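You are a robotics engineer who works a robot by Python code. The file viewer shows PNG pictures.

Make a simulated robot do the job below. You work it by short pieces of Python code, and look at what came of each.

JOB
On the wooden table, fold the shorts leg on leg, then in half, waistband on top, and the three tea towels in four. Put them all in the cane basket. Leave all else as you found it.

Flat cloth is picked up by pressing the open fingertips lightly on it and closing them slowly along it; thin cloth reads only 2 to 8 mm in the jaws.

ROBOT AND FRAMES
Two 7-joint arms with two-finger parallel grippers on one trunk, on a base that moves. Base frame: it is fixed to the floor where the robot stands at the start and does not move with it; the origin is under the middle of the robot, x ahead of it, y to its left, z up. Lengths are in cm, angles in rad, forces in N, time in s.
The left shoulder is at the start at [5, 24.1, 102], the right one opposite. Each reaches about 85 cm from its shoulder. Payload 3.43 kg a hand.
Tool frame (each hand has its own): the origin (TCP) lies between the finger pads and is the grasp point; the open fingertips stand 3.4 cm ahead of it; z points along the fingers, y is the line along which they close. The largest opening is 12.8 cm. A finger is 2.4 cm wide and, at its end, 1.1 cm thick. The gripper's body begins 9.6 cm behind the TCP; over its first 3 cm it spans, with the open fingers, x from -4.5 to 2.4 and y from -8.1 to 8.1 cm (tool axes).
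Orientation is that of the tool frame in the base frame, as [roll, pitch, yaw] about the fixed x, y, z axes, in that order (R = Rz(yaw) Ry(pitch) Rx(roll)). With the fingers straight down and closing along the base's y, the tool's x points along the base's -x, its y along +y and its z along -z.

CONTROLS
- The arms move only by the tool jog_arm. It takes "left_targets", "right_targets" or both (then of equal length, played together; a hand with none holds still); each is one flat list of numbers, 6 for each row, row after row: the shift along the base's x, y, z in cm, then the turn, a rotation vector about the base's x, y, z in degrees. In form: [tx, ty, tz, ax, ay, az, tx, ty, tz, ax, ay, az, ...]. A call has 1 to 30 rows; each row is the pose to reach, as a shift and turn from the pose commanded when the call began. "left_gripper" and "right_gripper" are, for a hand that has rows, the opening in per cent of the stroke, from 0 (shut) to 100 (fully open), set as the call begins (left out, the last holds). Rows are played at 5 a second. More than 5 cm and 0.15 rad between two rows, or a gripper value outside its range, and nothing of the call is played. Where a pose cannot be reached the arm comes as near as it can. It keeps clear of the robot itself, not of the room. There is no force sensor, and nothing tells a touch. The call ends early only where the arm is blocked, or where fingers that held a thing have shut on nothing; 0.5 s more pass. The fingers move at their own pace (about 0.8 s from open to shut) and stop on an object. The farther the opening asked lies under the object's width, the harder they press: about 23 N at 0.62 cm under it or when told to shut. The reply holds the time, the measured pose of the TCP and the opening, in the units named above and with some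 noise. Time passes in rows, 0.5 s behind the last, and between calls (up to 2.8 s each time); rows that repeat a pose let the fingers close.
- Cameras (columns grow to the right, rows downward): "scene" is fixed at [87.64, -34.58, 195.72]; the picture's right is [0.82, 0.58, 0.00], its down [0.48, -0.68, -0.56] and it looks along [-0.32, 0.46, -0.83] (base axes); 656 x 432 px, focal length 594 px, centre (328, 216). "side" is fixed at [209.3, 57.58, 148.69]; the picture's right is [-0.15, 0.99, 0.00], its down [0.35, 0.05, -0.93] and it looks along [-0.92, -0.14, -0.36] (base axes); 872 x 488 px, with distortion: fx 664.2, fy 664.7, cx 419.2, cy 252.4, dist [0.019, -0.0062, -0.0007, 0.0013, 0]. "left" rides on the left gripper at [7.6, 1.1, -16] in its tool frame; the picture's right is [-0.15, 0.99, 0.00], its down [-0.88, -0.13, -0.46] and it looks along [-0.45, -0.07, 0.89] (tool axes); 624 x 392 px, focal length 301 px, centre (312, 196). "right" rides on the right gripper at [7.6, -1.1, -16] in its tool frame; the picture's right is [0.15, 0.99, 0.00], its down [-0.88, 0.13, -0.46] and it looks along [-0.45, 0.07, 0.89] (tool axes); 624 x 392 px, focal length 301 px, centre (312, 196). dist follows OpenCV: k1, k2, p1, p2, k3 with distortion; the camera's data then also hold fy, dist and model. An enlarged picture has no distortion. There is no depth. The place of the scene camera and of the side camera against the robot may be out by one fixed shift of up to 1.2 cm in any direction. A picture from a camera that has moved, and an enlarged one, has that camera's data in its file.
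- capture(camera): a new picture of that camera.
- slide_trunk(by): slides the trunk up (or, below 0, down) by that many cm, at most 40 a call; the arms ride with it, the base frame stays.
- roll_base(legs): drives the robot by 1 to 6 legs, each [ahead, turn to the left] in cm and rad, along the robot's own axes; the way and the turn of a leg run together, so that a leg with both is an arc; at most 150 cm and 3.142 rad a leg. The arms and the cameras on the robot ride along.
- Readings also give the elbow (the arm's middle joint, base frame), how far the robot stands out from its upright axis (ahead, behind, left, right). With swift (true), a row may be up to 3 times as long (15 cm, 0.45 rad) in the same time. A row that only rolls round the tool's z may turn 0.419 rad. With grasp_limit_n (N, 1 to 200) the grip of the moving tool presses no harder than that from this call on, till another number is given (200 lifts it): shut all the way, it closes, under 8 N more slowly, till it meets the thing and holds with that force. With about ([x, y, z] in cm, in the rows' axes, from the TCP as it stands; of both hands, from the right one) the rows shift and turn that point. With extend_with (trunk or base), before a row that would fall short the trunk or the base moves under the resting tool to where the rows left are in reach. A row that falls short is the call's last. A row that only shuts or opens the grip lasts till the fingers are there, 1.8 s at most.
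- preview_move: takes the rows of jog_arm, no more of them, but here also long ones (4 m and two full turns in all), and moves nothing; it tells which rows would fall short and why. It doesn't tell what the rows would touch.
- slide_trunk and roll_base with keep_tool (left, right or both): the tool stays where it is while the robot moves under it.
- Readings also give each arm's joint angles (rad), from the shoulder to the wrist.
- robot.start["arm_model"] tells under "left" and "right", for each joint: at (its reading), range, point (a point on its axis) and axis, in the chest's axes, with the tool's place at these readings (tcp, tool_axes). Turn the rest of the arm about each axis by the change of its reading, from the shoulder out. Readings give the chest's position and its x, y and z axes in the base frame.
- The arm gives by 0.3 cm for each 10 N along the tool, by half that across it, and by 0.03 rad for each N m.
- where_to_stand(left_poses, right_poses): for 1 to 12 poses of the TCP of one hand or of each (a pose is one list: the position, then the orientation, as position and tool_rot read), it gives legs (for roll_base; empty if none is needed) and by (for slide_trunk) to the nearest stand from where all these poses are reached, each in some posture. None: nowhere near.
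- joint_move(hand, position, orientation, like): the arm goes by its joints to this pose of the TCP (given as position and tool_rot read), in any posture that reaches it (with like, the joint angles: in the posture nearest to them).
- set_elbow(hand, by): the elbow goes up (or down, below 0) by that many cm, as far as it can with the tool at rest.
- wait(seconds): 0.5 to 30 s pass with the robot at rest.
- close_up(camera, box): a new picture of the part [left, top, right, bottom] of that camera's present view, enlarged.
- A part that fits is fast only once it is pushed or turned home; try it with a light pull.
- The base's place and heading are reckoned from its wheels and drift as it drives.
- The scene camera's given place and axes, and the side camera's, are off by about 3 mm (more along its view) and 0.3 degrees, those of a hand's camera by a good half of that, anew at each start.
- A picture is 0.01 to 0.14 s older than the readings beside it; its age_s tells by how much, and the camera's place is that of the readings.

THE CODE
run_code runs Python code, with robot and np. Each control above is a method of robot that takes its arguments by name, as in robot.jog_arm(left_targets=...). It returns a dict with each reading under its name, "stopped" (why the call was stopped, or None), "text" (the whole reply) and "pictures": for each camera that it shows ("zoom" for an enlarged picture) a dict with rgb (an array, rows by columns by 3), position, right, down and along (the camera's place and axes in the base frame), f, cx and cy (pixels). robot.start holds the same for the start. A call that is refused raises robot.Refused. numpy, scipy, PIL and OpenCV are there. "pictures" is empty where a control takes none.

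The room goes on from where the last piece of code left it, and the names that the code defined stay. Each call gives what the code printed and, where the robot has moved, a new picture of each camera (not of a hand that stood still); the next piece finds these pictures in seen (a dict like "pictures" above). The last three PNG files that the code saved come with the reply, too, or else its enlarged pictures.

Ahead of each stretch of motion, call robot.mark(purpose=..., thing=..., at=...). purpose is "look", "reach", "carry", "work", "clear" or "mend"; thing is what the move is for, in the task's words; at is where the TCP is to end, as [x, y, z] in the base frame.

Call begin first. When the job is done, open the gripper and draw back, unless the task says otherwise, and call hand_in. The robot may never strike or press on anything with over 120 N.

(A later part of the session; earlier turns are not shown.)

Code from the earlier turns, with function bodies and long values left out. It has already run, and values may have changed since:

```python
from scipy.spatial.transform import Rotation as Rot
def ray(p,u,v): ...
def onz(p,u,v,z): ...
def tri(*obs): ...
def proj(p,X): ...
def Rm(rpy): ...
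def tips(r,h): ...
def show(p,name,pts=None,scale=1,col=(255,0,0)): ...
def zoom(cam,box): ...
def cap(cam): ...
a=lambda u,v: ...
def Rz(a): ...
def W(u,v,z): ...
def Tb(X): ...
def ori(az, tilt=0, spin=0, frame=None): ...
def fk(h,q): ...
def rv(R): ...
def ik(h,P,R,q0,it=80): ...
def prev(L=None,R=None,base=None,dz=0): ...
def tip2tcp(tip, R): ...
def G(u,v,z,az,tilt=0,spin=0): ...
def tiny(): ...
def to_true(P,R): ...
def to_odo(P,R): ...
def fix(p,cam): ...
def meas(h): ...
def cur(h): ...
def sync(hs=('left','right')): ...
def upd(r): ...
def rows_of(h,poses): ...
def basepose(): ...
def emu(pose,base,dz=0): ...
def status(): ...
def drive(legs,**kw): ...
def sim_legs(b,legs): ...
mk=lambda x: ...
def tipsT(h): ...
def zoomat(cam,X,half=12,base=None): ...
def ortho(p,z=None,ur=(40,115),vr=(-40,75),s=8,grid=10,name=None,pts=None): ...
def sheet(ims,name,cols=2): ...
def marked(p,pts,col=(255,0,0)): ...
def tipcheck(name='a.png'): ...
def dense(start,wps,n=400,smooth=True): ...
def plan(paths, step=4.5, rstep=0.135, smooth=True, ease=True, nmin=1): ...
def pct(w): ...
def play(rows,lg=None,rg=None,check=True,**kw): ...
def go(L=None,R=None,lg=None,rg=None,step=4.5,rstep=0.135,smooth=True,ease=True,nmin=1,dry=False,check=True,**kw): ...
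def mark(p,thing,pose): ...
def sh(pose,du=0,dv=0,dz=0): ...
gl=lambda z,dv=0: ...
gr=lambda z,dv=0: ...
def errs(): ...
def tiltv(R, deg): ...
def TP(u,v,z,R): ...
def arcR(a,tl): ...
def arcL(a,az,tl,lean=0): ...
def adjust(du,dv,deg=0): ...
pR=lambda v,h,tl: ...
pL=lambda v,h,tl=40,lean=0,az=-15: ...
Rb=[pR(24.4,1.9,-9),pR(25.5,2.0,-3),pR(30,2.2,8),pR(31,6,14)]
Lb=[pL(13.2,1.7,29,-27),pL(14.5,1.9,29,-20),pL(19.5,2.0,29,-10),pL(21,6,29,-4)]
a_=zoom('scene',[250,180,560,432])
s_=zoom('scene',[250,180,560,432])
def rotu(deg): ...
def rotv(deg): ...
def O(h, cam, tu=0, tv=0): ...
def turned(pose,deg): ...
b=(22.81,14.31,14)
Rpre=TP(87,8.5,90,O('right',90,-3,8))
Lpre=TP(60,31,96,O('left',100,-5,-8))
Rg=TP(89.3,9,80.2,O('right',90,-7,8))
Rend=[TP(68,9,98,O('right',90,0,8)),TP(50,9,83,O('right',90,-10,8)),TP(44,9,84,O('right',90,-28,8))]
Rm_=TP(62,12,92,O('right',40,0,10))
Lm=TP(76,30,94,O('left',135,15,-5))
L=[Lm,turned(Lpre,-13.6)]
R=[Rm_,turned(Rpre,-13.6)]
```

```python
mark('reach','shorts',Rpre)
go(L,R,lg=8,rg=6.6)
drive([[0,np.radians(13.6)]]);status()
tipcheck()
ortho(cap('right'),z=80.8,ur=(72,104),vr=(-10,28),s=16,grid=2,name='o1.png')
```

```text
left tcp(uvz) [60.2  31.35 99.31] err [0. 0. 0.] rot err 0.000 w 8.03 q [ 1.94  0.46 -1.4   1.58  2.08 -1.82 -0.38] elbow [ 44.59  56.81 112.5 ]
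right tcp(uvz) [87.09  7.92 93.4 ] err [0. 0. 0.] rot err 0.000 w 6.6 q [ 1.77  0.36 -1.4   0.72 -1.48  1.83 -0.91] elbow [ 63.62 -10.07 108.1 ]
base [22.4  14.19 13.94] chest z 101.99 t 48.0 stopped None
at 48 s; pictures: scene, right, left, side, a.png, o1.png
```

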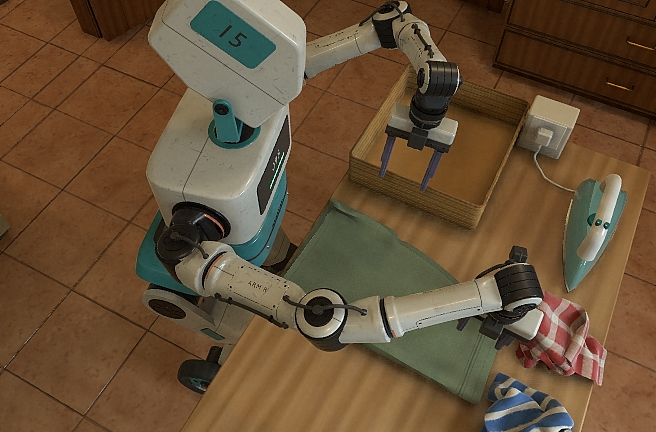

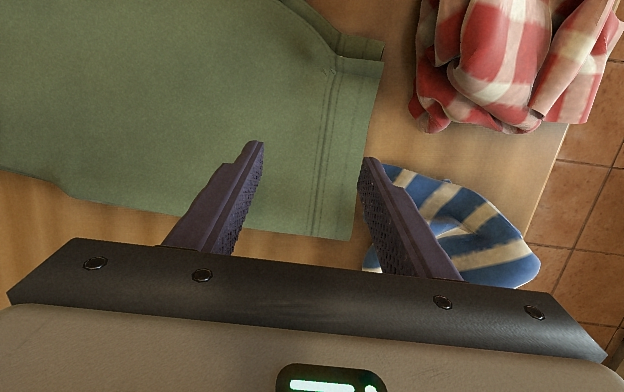

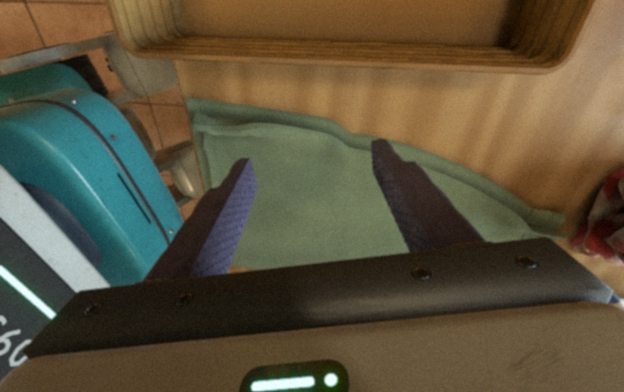

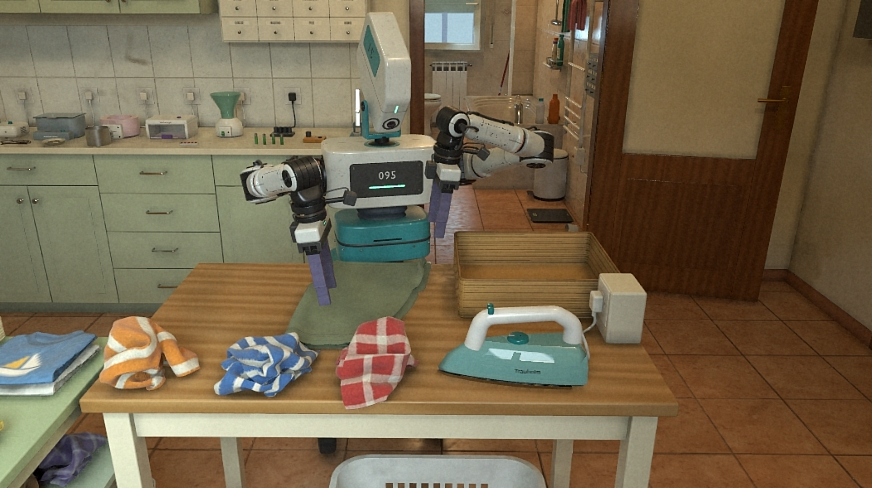

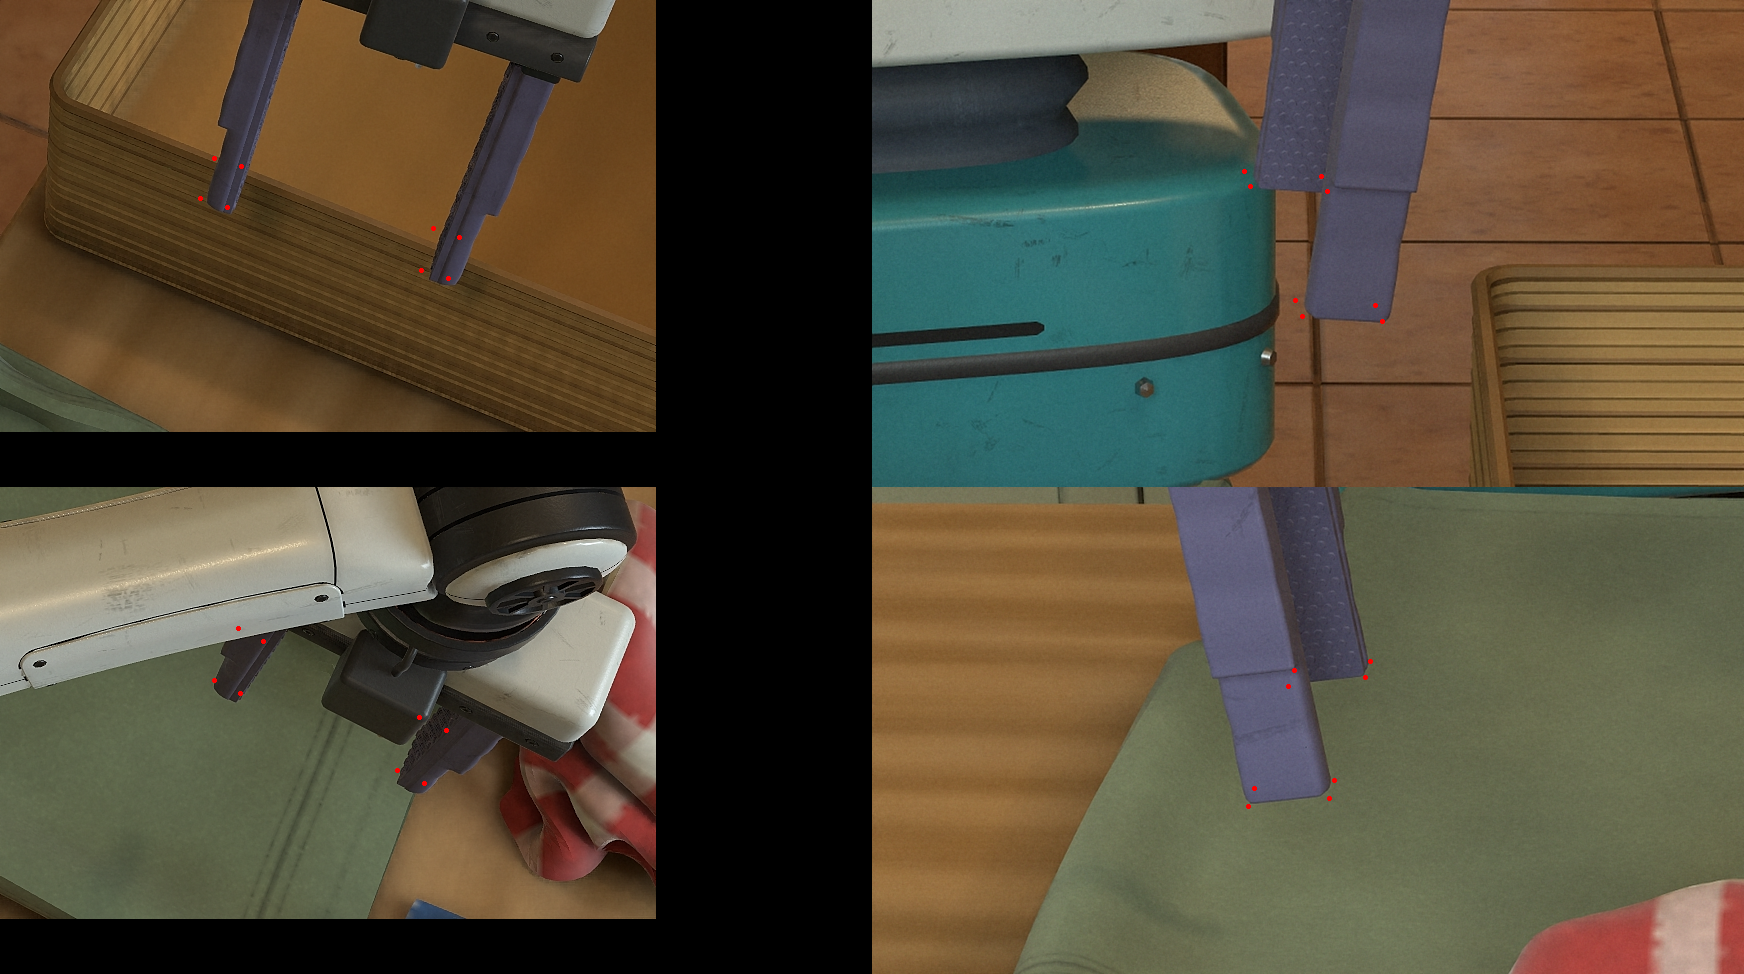

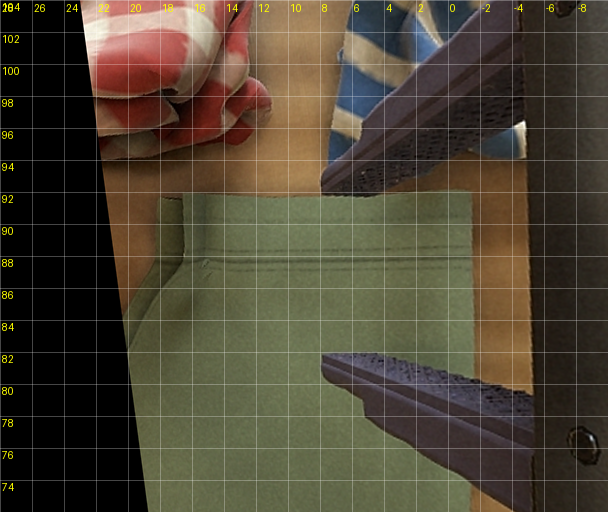

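```python
Rw=O('right',90,-5,5)
g=lambda du,z:TP(89.35+du,9,z,Rw)
mark('reach','shorts',g(0,80.1))
go(R=[g(0,83),g(0,80.1)],step=3.5);print(errs())
ims=[]
mark('work','shorts',g(-2.4,80.3))
for w,du,z in((4.7,-0.8,80.15),(2.8,-1.6,80.22),(0,-2.4,80.3)):
    go(R=[g(du,z)],rg=w,nmin=2);print(w,errs())
    ims+= [zoomat('side',W(88,9,82),11),zoom('right',[160,50,460,238])]
sheet(ims,'a.png')
```

```text
{'left': (array([-0.08,  0.07,  0.05]), 0.001, 8.03), 'right': (array([-0.03,  0.11,  0.33]), 0.009, 6.58)}
4.7 {'left': (array([-0.05,  0.08,  0.01]), 0.001, 8.03), 'right': (array([0.  , 0.06, 0.22]), 0.008, 4.67)}
2.8 {'left': (array([-0.06,  0.07,  0.02]), 0.0, 8.03), 'right': (array([-0.09,  0.07,  0.2 ]), 0.003, 2.79)}
0 {'left': (array([-0.05,  0.07,  0.01]), 0.0, 8.03), 'right': (array([0.  , 0.1 , 0.33]), 0.008, 1.14)}
at 53 s; pictures: scene, right, side, a.png
```

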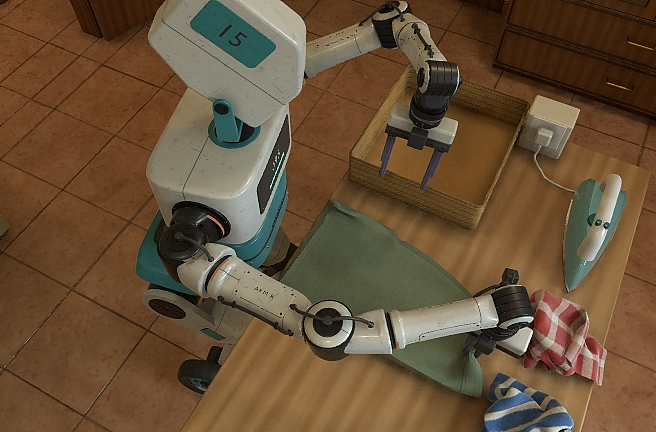

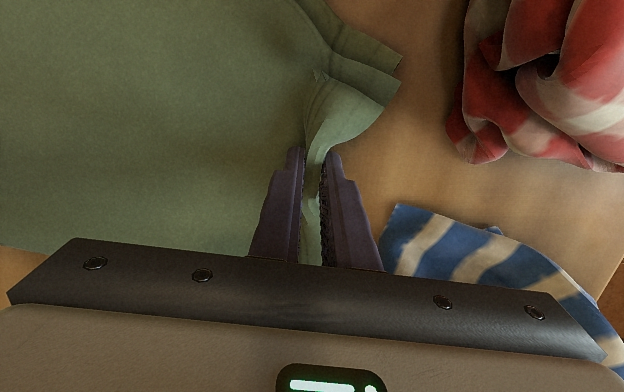

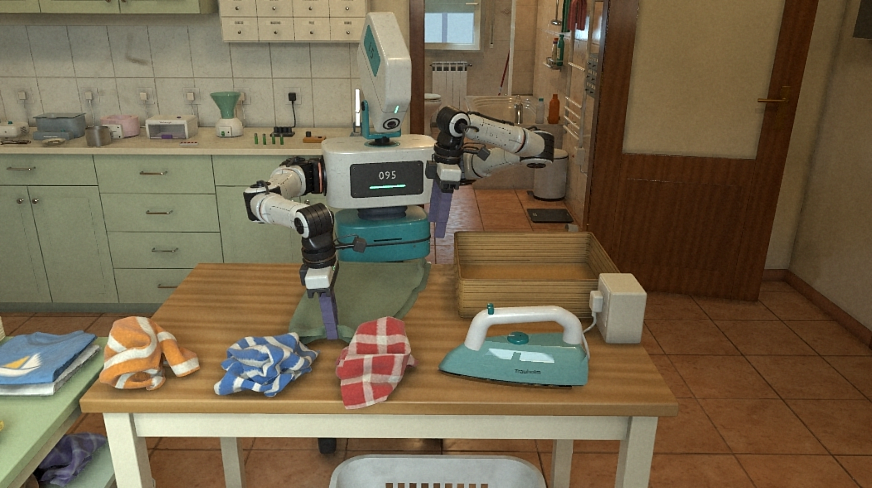

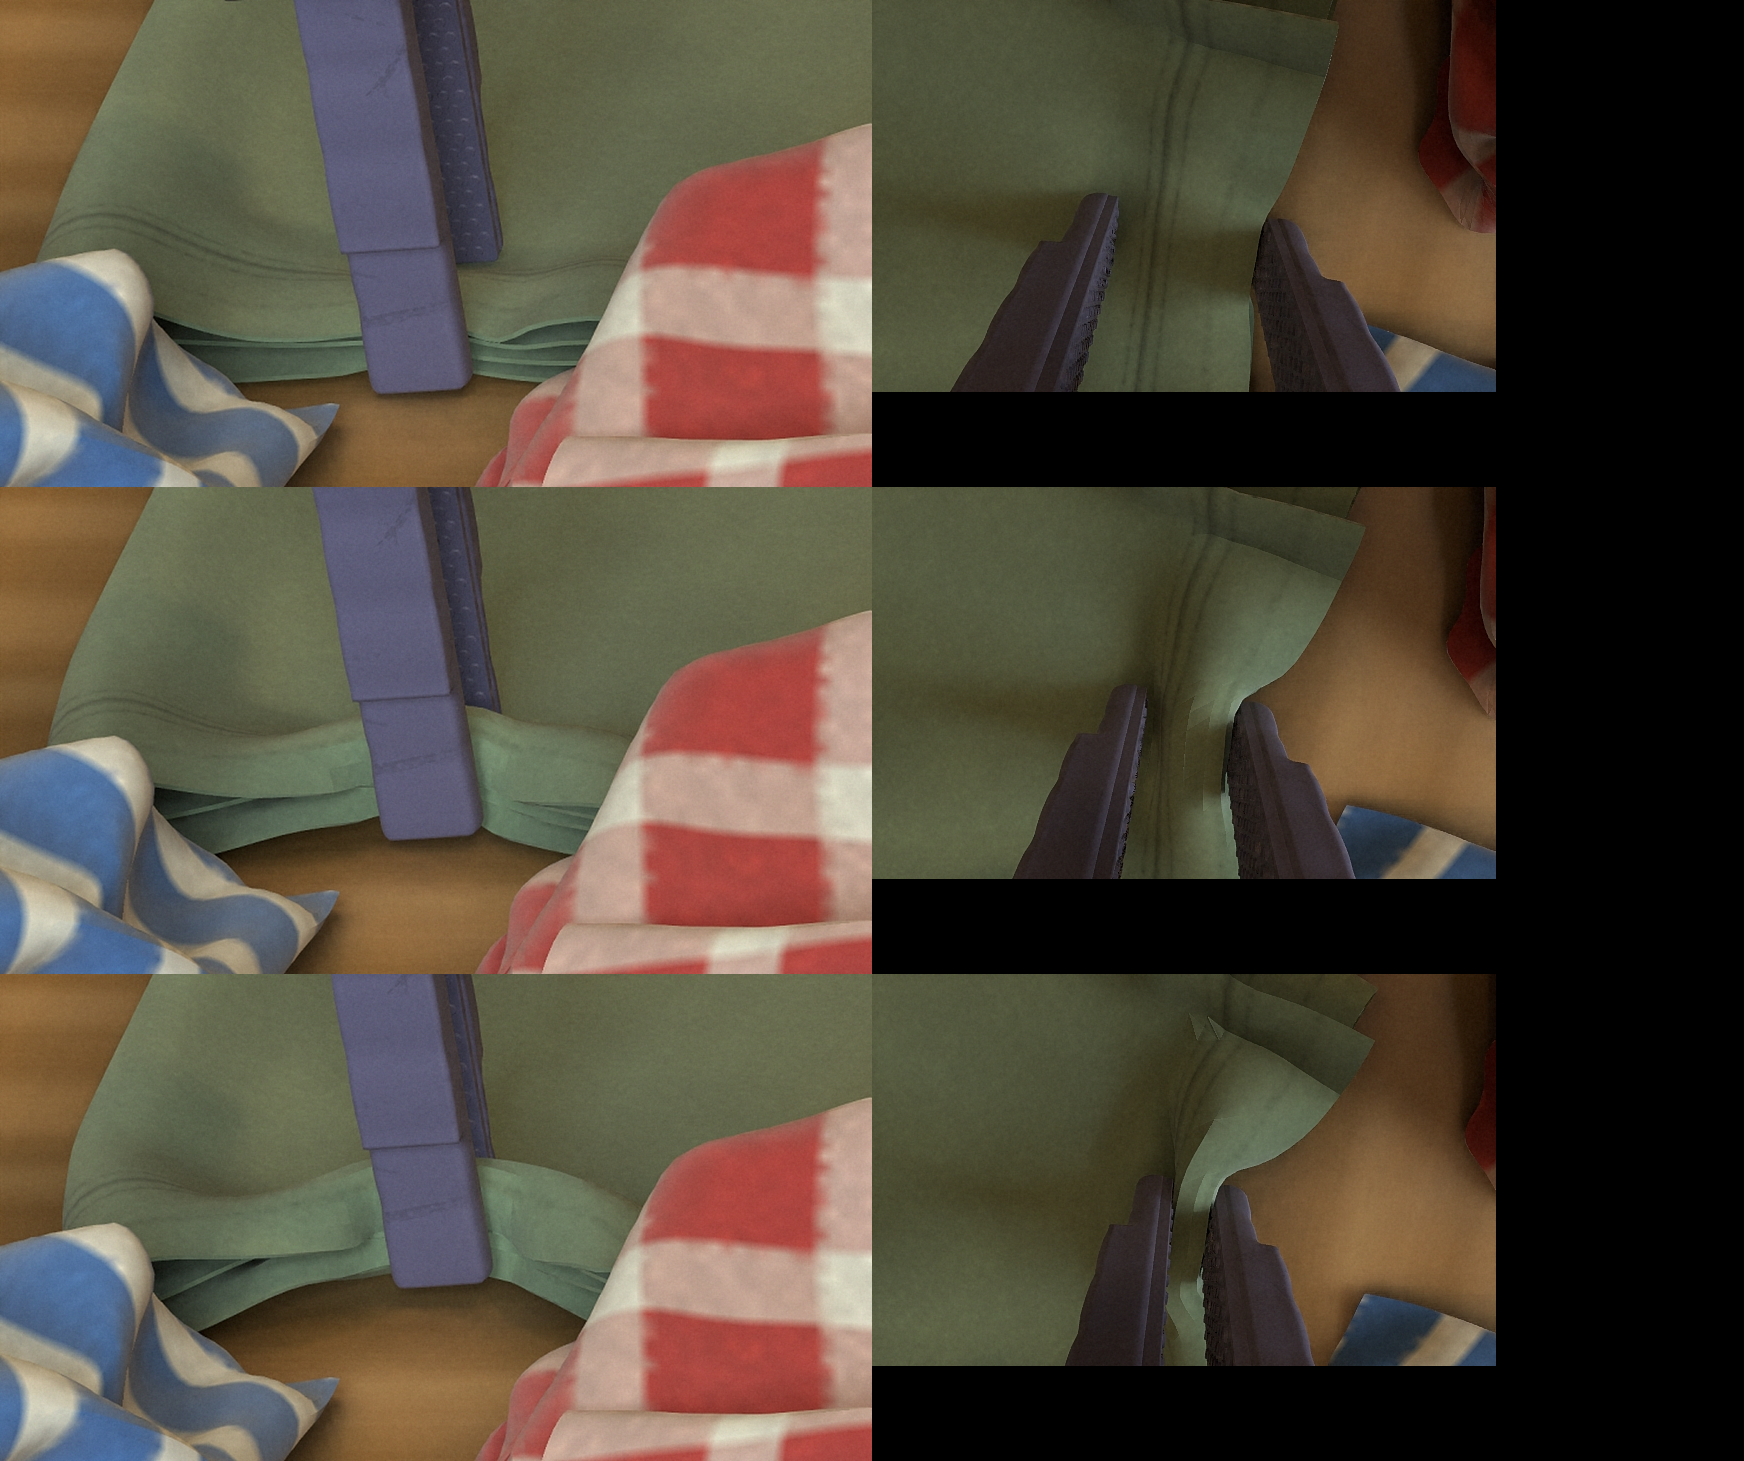

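```python
p2=lambda u,h,tu:TP(u,9,80.6+h,O('right',90,tu,5))
Rb=[p2(85,6.5,-2),p2(78.5,13.3,5),p2(69.5,16.2,10),p2(63.5,12.6,8),p2(56.5,6.3,0),p2(51,2.2,-6)]
print(go(R=Rb,dry=True,step=3.2))
rows=plan({'right':Rb},step=3.2)
mark('work','shorts',Rb[-1])
play(rows);status()
s_=zoom('scene',[250,180,560,432])
ortho(s_,z=81.5,ur=(40,85),vr=(-12,40),s=14,grid=5,name='o1.png')
show(zoomat('side',W(60,13,83),22),'a.png')
```

```text
(17, 'every row is in reach')
left tcp(uvz) [60.2  31.43 99.31] err [-0.    0.07  0.  ] rot err 0.000 w 8.03 q [ 1.94  0.46 -1.4   1.58  2.08 -1.82 -0.38] elbow [ 44.59  56.81 112.5 ]
right tcp(uvz) [51.36  8.76 86.15] err [ 0.01  0.06 -0.02] rot err 0.001 w 1.1 q [ 1.78  0.78 -1.46  2.38 -1.21  1.52  0.29] elbow [ 60.36 -22.54 106.9 ]
base [22.4  14.2  14.05] chest z 101.93 t 56.6 stopped None
at 57 s; pictures: scene, right, side, o1.png, a.png
```

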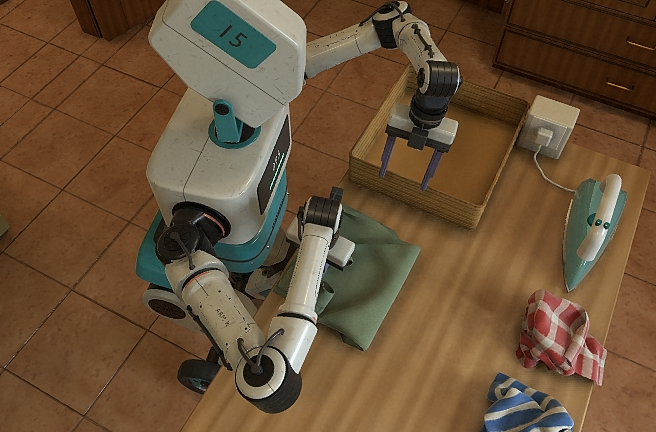

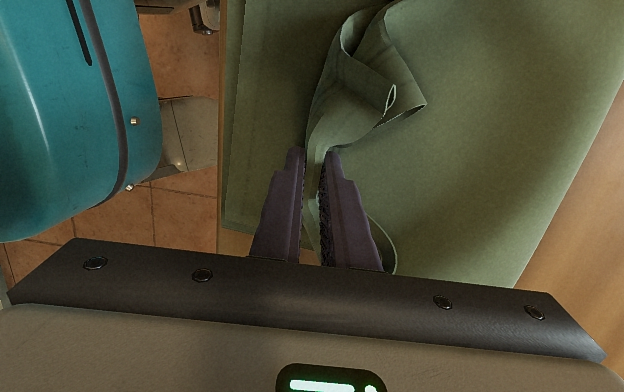

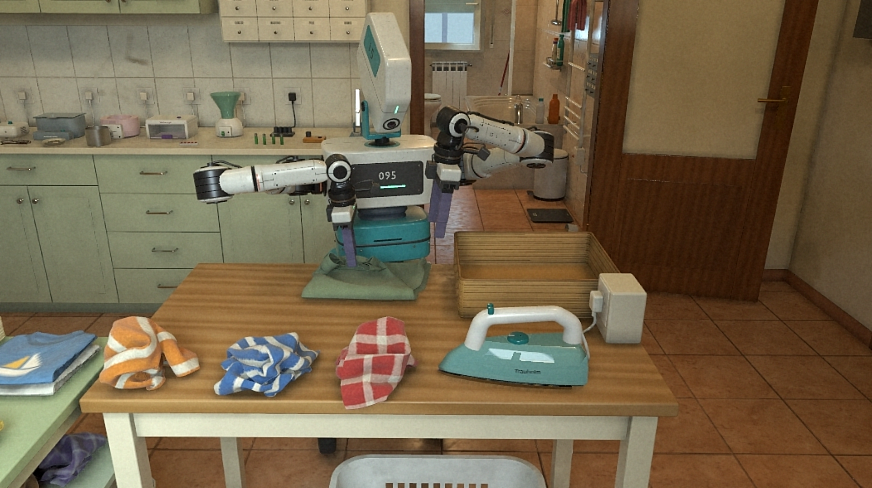

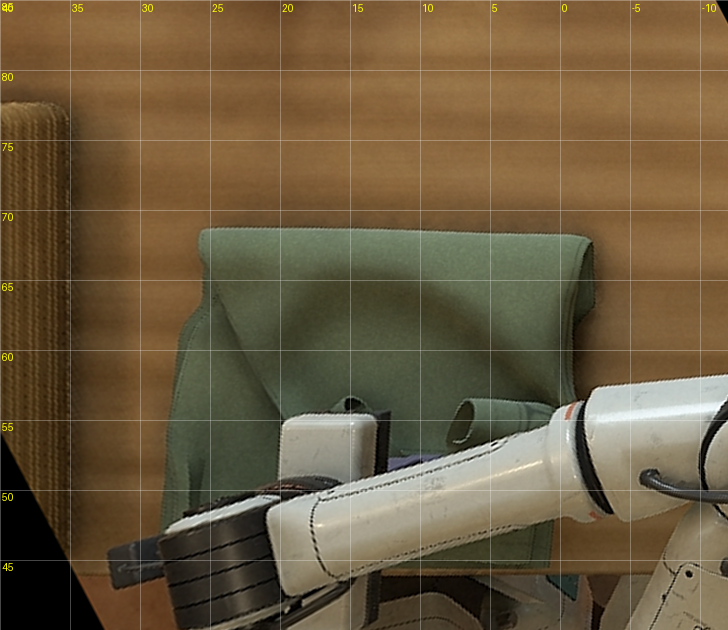

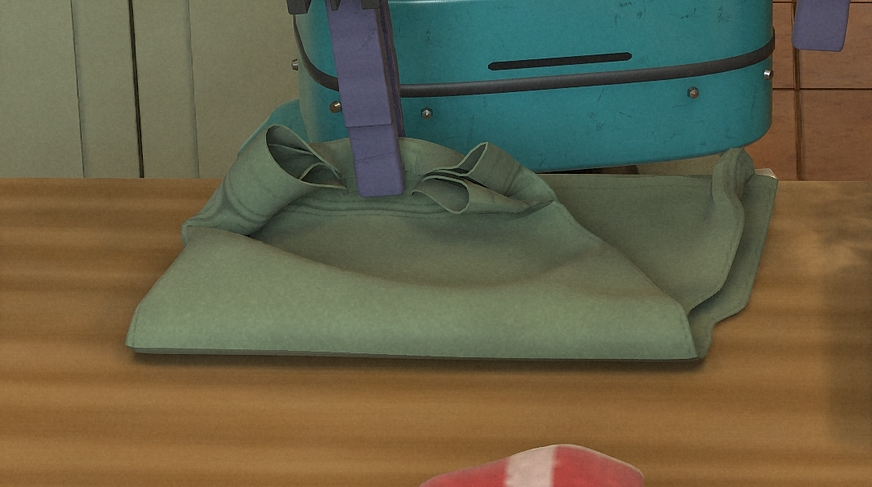

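```python
Rb=[p2(51,2.4,-7),p2(49,2.4,-14),p2(44.5,2.4,-27),p2(44,7,-27)]
print(go(R=Rb,dry=True,step=2.5,rstep=0.08))
mark('clear','shorts',Rb[-1])
go(R=Rb[:1],rg=3.6,nmin=2)
a_=zoomat('side',W(60,13,83),22)
go(R=Rb[1:],step=2.5,rstep=0.1);status()
s_=zoom('scene',[250,180,560,432])
ortho(s_,z=81.5,ur=(40,85),vr=(-12,40),s=14,grid=5,name='o1.png')
sheet([a_,zoomat('side',W(60,13,83),22)],'a.png',cols=1)
```

```text
(8, 'every row is in reach')
left tcp(uvz) [60.18 31.43 99.3 ] err [-0.02  0.07 -0.01] rot err 0.000 w 8.03 q [ 1.94  0.46 -1.4   1.58  2.08 -1.83 -0.38] elbow [ 44.59  56.81 112.5 ]
right tcp(uvz) [45.51  8.77 90.65] err [-0.03  0.07  0.03] rot err 0.003 w 3.6 q [ 1.75  0.79 -1.37  2.29 -0.83  1.53  0.26] elbow [ 60.46 -22.55 106.3 ]
base [22.4  14.2  14.05] chest z 101.89 t 59.7 stopped None
at 60 s; pictures: scene, right, side, o1.png, a.png
```

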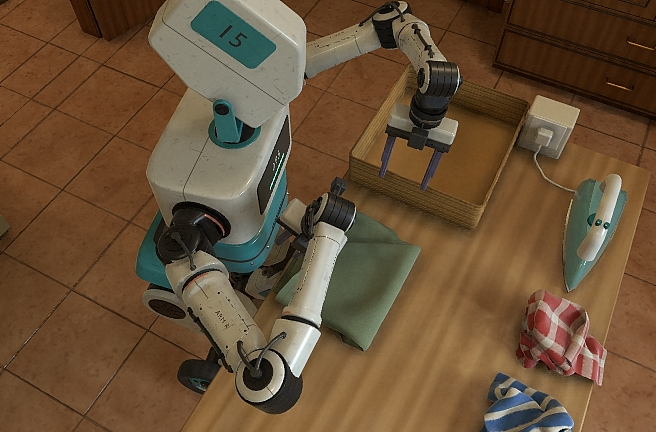

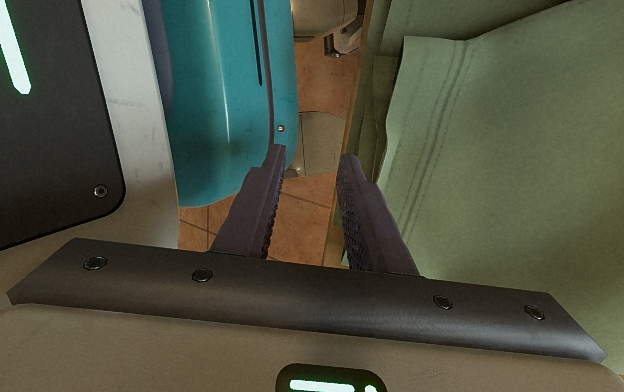

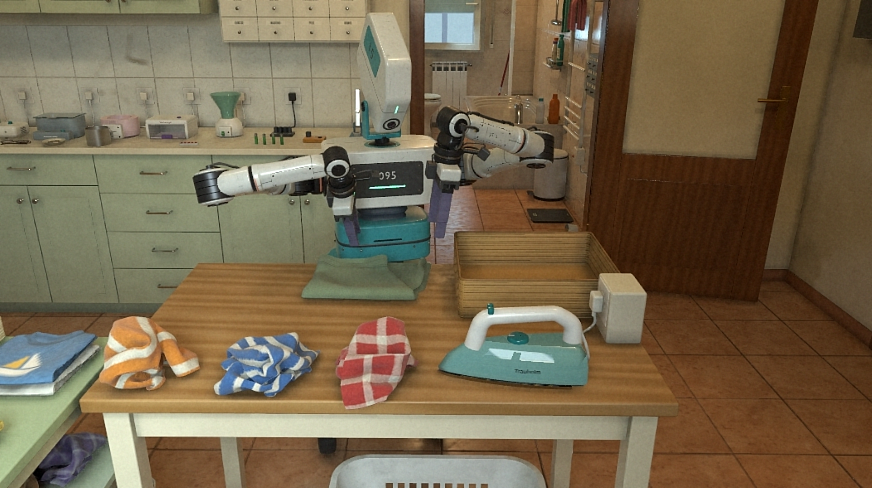

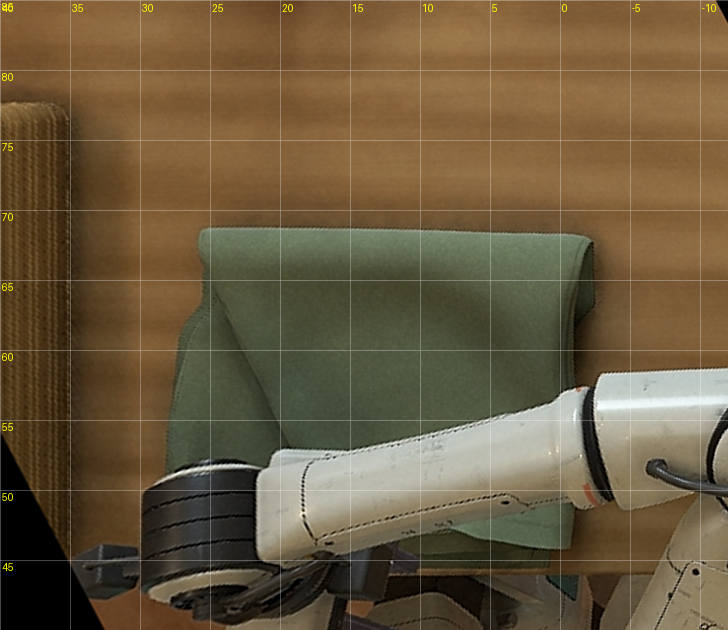

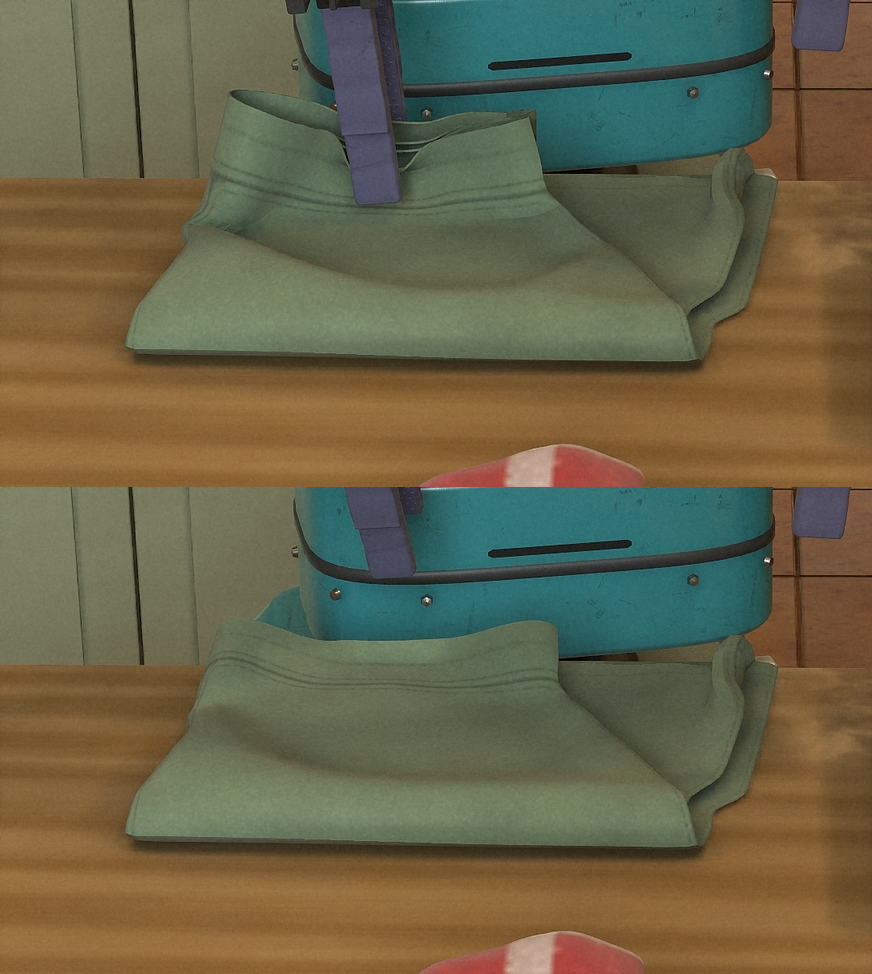

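```python
s0=fix(robot.start['pictures']['scene'],'scene')
sheet([ortho(s0,z=89.9,ur=(38,84),vr=(30,80),s=14,grid=5),ortho(s0,z=80.5,ur=(38,84),vr=(30,80),s=14,grid=5)],'o1.png')
zs=zoom('side',[440,215,660,338]);
sheet([ortho(zs,z=89.9,ur=(38,84),vr=(30,80),s=14,grid=5),ortho(zs,z=80.5,ur=(38,84),vr=(30,80),s=14,grid=5)],'o2.png')
show(zoomat('scene',W(58,15,82),22),'a.png')
```

```text
at 60 s; pictures: o1.png, o2.png, a.png
```

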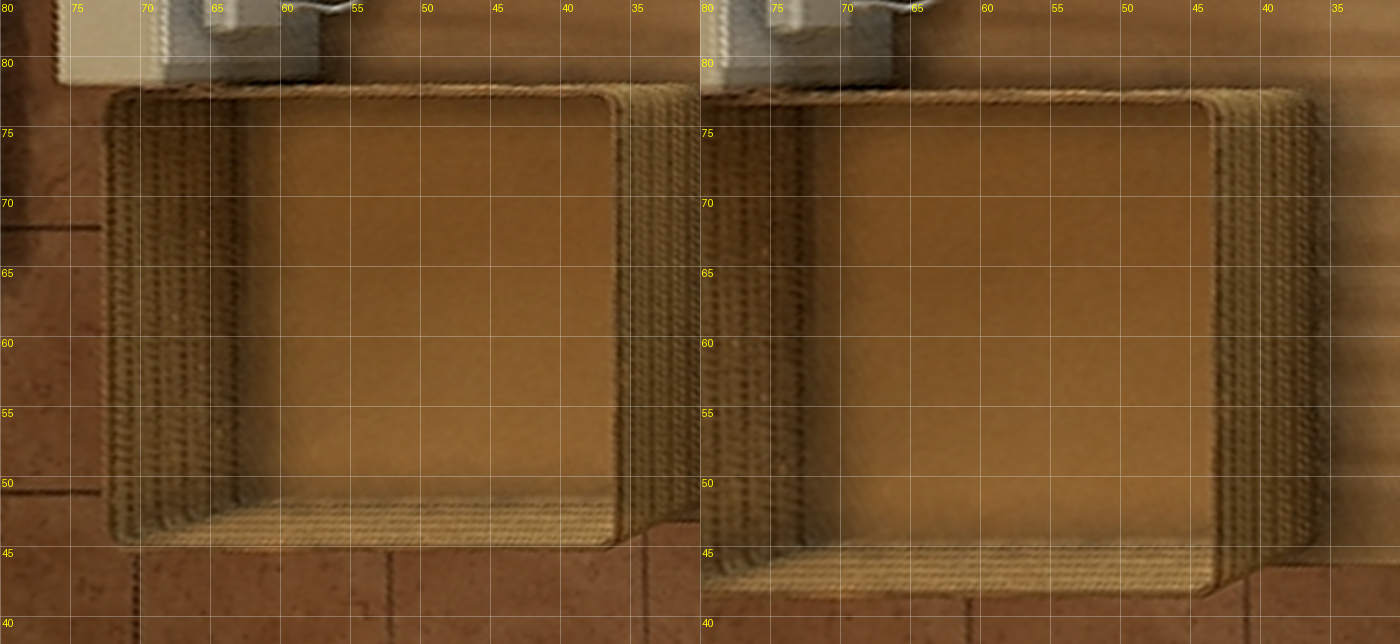

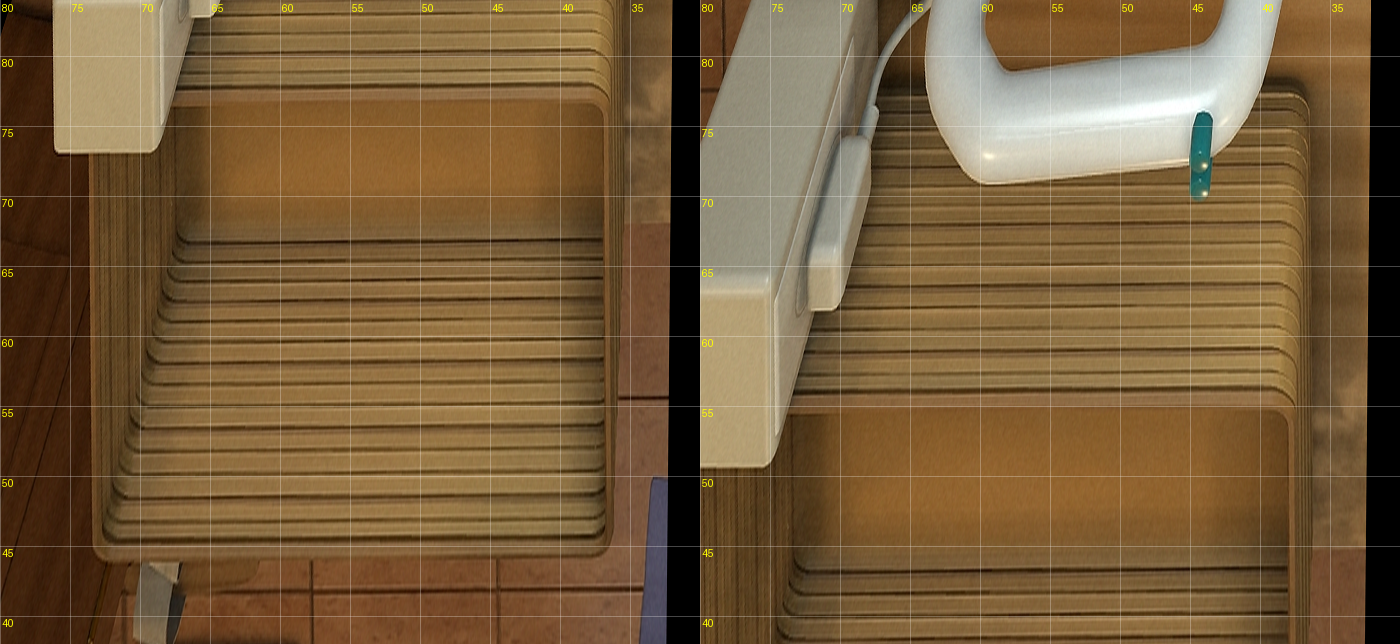

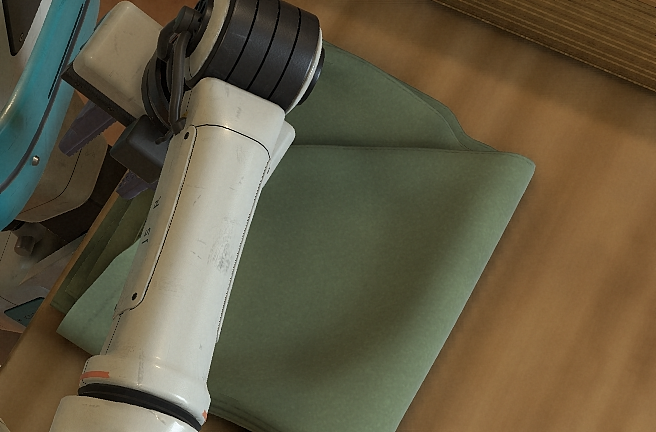

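```python
RR=O('right',90,-10,6);RL=O('left',90,-10,-6)
gR=lambda du,z:TP(66.3+du,3.0,z,RR);gL=lambda du,z:TP(66.6+du,21.0,z,RL)
L=[TP(63,28,94,O('left',95,-8,-8)),gL(0,87),gL(0,80.4)];R=[TP(54,6,92,O('right',90,-18,6)),gR(0,87),gR(0,80.4)]
print(go(L,R,dry=True))
def pair(u,v,z,tu): return TP(u,v+9,z,O('left',90,tu,-6)),TP(u,v-9,z,O('right',90,tu,6))
ps=[pair(55,20,113,15),pair(51,35,113,15),pair(50.5,52.8,113,15),pair(51,52.8,102,15),pair(60,52.8,92,15),pair(70,52.8,83,15)]
for hd in (25,30,36):
    print(hd,prev([p[0] for p in ps],[p[1] for p in ps],(22.4,14.2,hd),dz=12))
tiny()
```

```text
(9, 'every row is in reach')
25 right hand would fall short: row 2, 3, 4, 5, 6 (row 2: the arm would meet the robot's body; short by 3.8 cm and 0.0 rad; the last pose is in reach with the trunk moved by 5.0 cm; with extend_with the robot looks for a place from which the rows are in reach)
30 right hand would fall short: row 2, 3, 4, 5 (row 2: the arm would meet the robot's body; short by 1.7 cm and 0.0 rad; another posture of the arm reaches the last pose; with extend_with the robot looks for a place from which the rows are in reach)
36 right hand would fall short: row 3, 4 (row 3: the arm would meet the robot's body; short by 16.0 cm and 0.0 rad; another posture of the arm reaches the last pose; with extend_with the robot looks for a place from which the rows are in reach)
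at 60 s; pictures: scene, side, t.png
```

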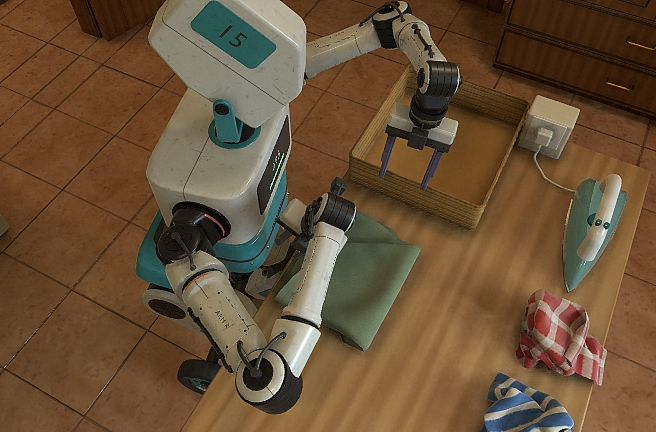

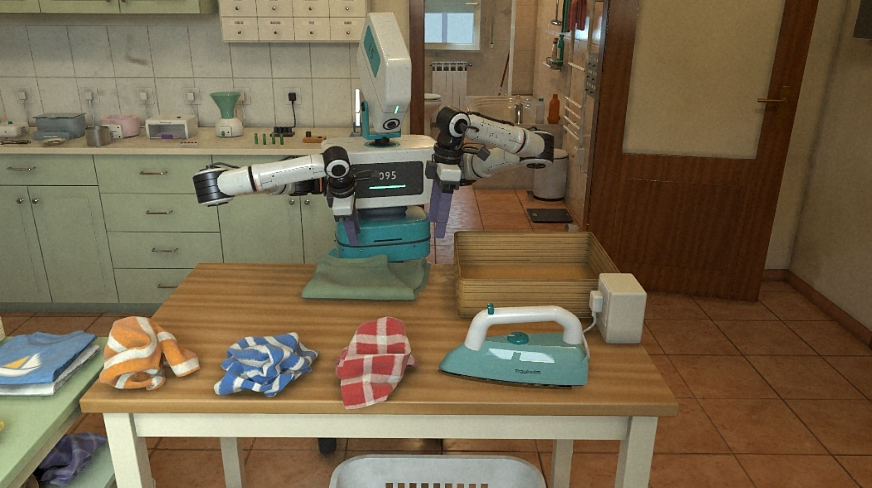

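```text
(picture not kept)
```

```python
status()
def pair(u,v,z,tu,lv=0): return TP(u,v+9,z,O('left',90,tu,-6+lv)),TP(u,v-9,z,O('right',90,tu,6+lv))
for hd,dz,tu,lv in ((36,12,0,8),(42,12,0,5),(42,16,0,5),(36,16,5,10),(48,12,5,0),(48,16,5,0)):
    ps=[pair(58,32,113,tu,lv),pair(54,43,113,tu,lv),pair(50.5,52.8,113,tu,lv),pair(51,52.8,102,tu,lv),pair(60,52.8,92,tu+8,lv),pair(70,52.8,83,22,lv)]
    print(hd,dz,tu,lv,prev([p[0] for p in ps],[p[1] for p in ps],(22.4,14.2,hd),dz=dz)[:200])
tiny()
```

```text
left tcp(uvz) [60.18 31.43 99.3 ] err [-0.02  0.07 -0.01] rot err 0.000 w 8.03 q [ 1.94  0.46 -1.4   1.58  2.08 -1.83 -0.38] elbow [ 44.59  56.81 112.5 ]
right tcp(uvz) [45.51  8.77 90.65] err [-0.03  0.07  0.03] rot err 0.003 w 3.6 q [ 1.75  0.79 -1.37  2.29 -0.83  1.53  0.26] elbow [ 60.46 -22.55 106.3 ]
base [22.4  14.2  14.05] chest z 101.89 t 59.7 stopped None
36 12 0 8 every row is in reach
42 12 0 5 every row is in reach
42 16 0 5 every row is in reach
36 16 5 10 every row is in reach
48 12 5 0 every row is in reach
48 16 5 0 every row is in reach
at 60 s; pictures: scene, side, t.png
```

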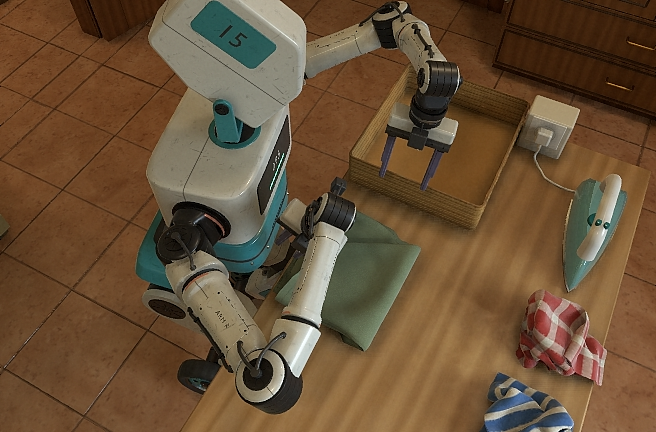

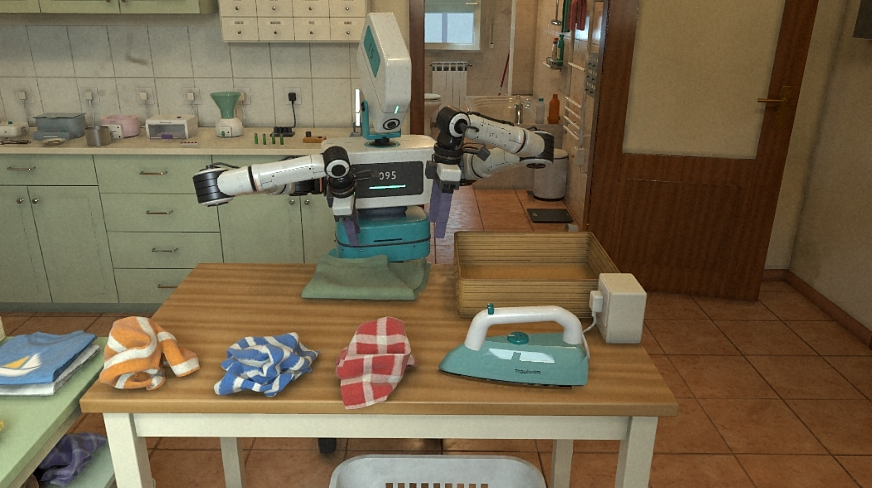

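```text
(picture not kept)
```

```python
mark('reach','shorts',gL(0,80.4))
go(L,R,lg=6.2,rg=6.2);print(errs())
ims=[zoomat('side',W(66,12,82),19),cap('right')]
mark('work','shorts',gL(-2,80.7))
for w,du,z in((4.5,-0.7,80.45),(3.0,-1.35,80.55),(0,-1.9,80.7)):
    go([gL(du,z)],[gR(du,z)],lg=w,rg=w,nmin=2);print(w,errs())
    if w!=4.5: ims+= [zoomat('side',W(66,12,82),19),cap('right')]
sheet(ims,'a.png')
```

```text
{'left': (array([-0.01, -0.  ,  0.47]), 0.008, 6.2), 'right': (array([0.01, 0.08, 0.39]), 0.008, 6.17)}
4.5 {'left': (array([0.27, 0.09, 0.27]), 0.017, 4.58), 'right': (array([0.32, 0.06, 0.21]), 0.013, 4.52)}
left tcp(uvz) [65.92 21.34 84.23] err [0. 0. 0.] rot err 0.000 w 2.82 q [ 1.69  0.11 -1.56  1.32  1.88 -1.62 -0.58] elbow [ 51.26  47.5  105.6 ]
right tcp(uvz) [65.62  2.68 84.09] err [0. 0. 0.] rot err 0.000 w 3.02 q [ 1.59  0.96 -1.42  1.94 -1.3   1.67 -0.31] elbow [ 57.9  -27.14 102.6 ]
base [22.4  14.2  14.05] chest z 101.95 t 64.5 stopped stopped in row 2 (left hand): the held thing left the tool; the commanded pose is now the measured one
Traceback (most recent call last):
  File "code33", line 6, in <module>
    go([gL(du,z)],[gR(du,z)],lg=w,rg=w,nmin=2);print(w,errs())
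    ~~^^^^^^^^^^^^^^^^^^^^^^^^^^^^^^^^^^^^^^^^
  File "code13", line 49, in go
    return play(rows,lg,rg,check,**kw)
  File "code13", line 39, in play
    sync(hs);status();raise RuntimeError('stopped: '+str(r['stopped']))
                      ^^^^^^^^^^^^^^^^^^^^^^^^^^^^^^^^^^^^^^^^^^^^^^^^^
RuntimeError: stopped: stopped in row 2 (left hand): the held thing left the tool; the commanded pose is now the measured one
at 65 s; pictures: scene, right, left, side, 175_zoom.png
```

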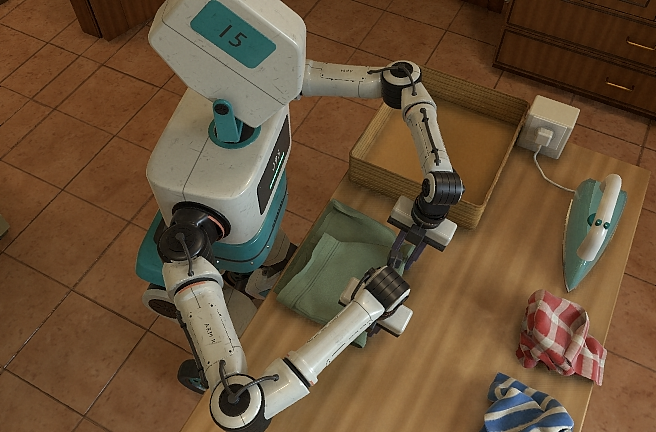

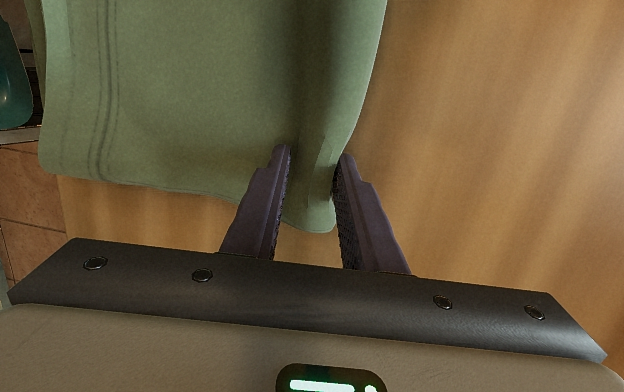

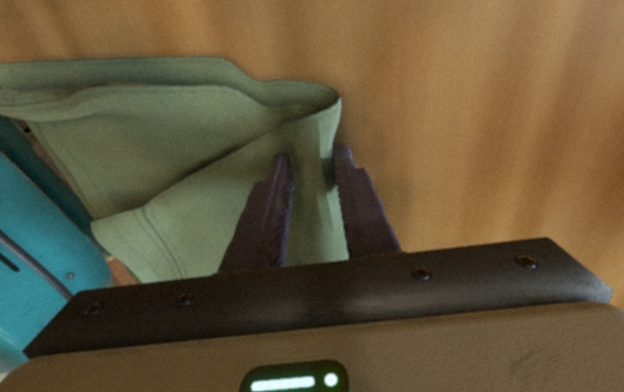

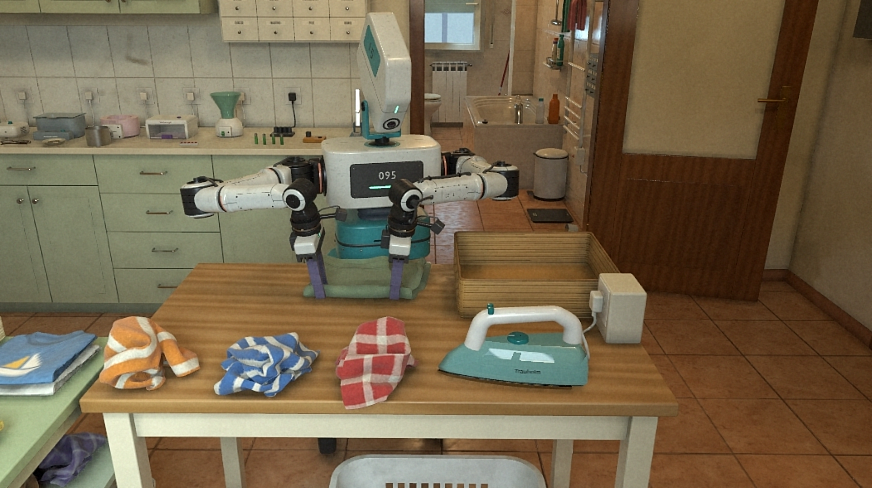

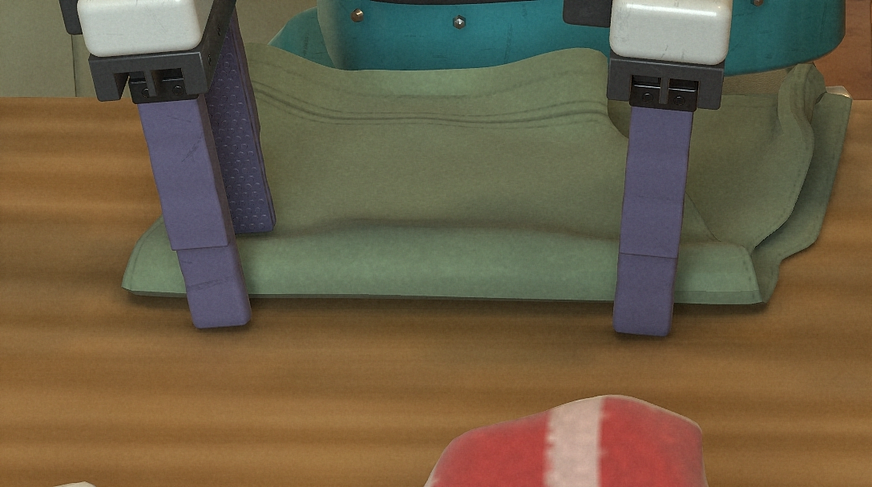

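```python
go([gL(-1.8,80.7)],[gR(-1.8,80.65)],lg=0,rg=0,nmin=3);print(errs())
sheet([zoomat('side',W(66,12,82),19),zoom('left',[160,50,460,238]),zoomat('scene',W(60,12,82),22),zoom('right',[160,50,460,238])],'a.png')
```

```text
{'left': (array([-0.11, -0.03,  0.46]), 0.003, 1.14), 'right': (array([0.02, 0.05, 0.15]), 0.009, 1.51)}
at 67 s; pictures: scene, right, left, side, a.png
```

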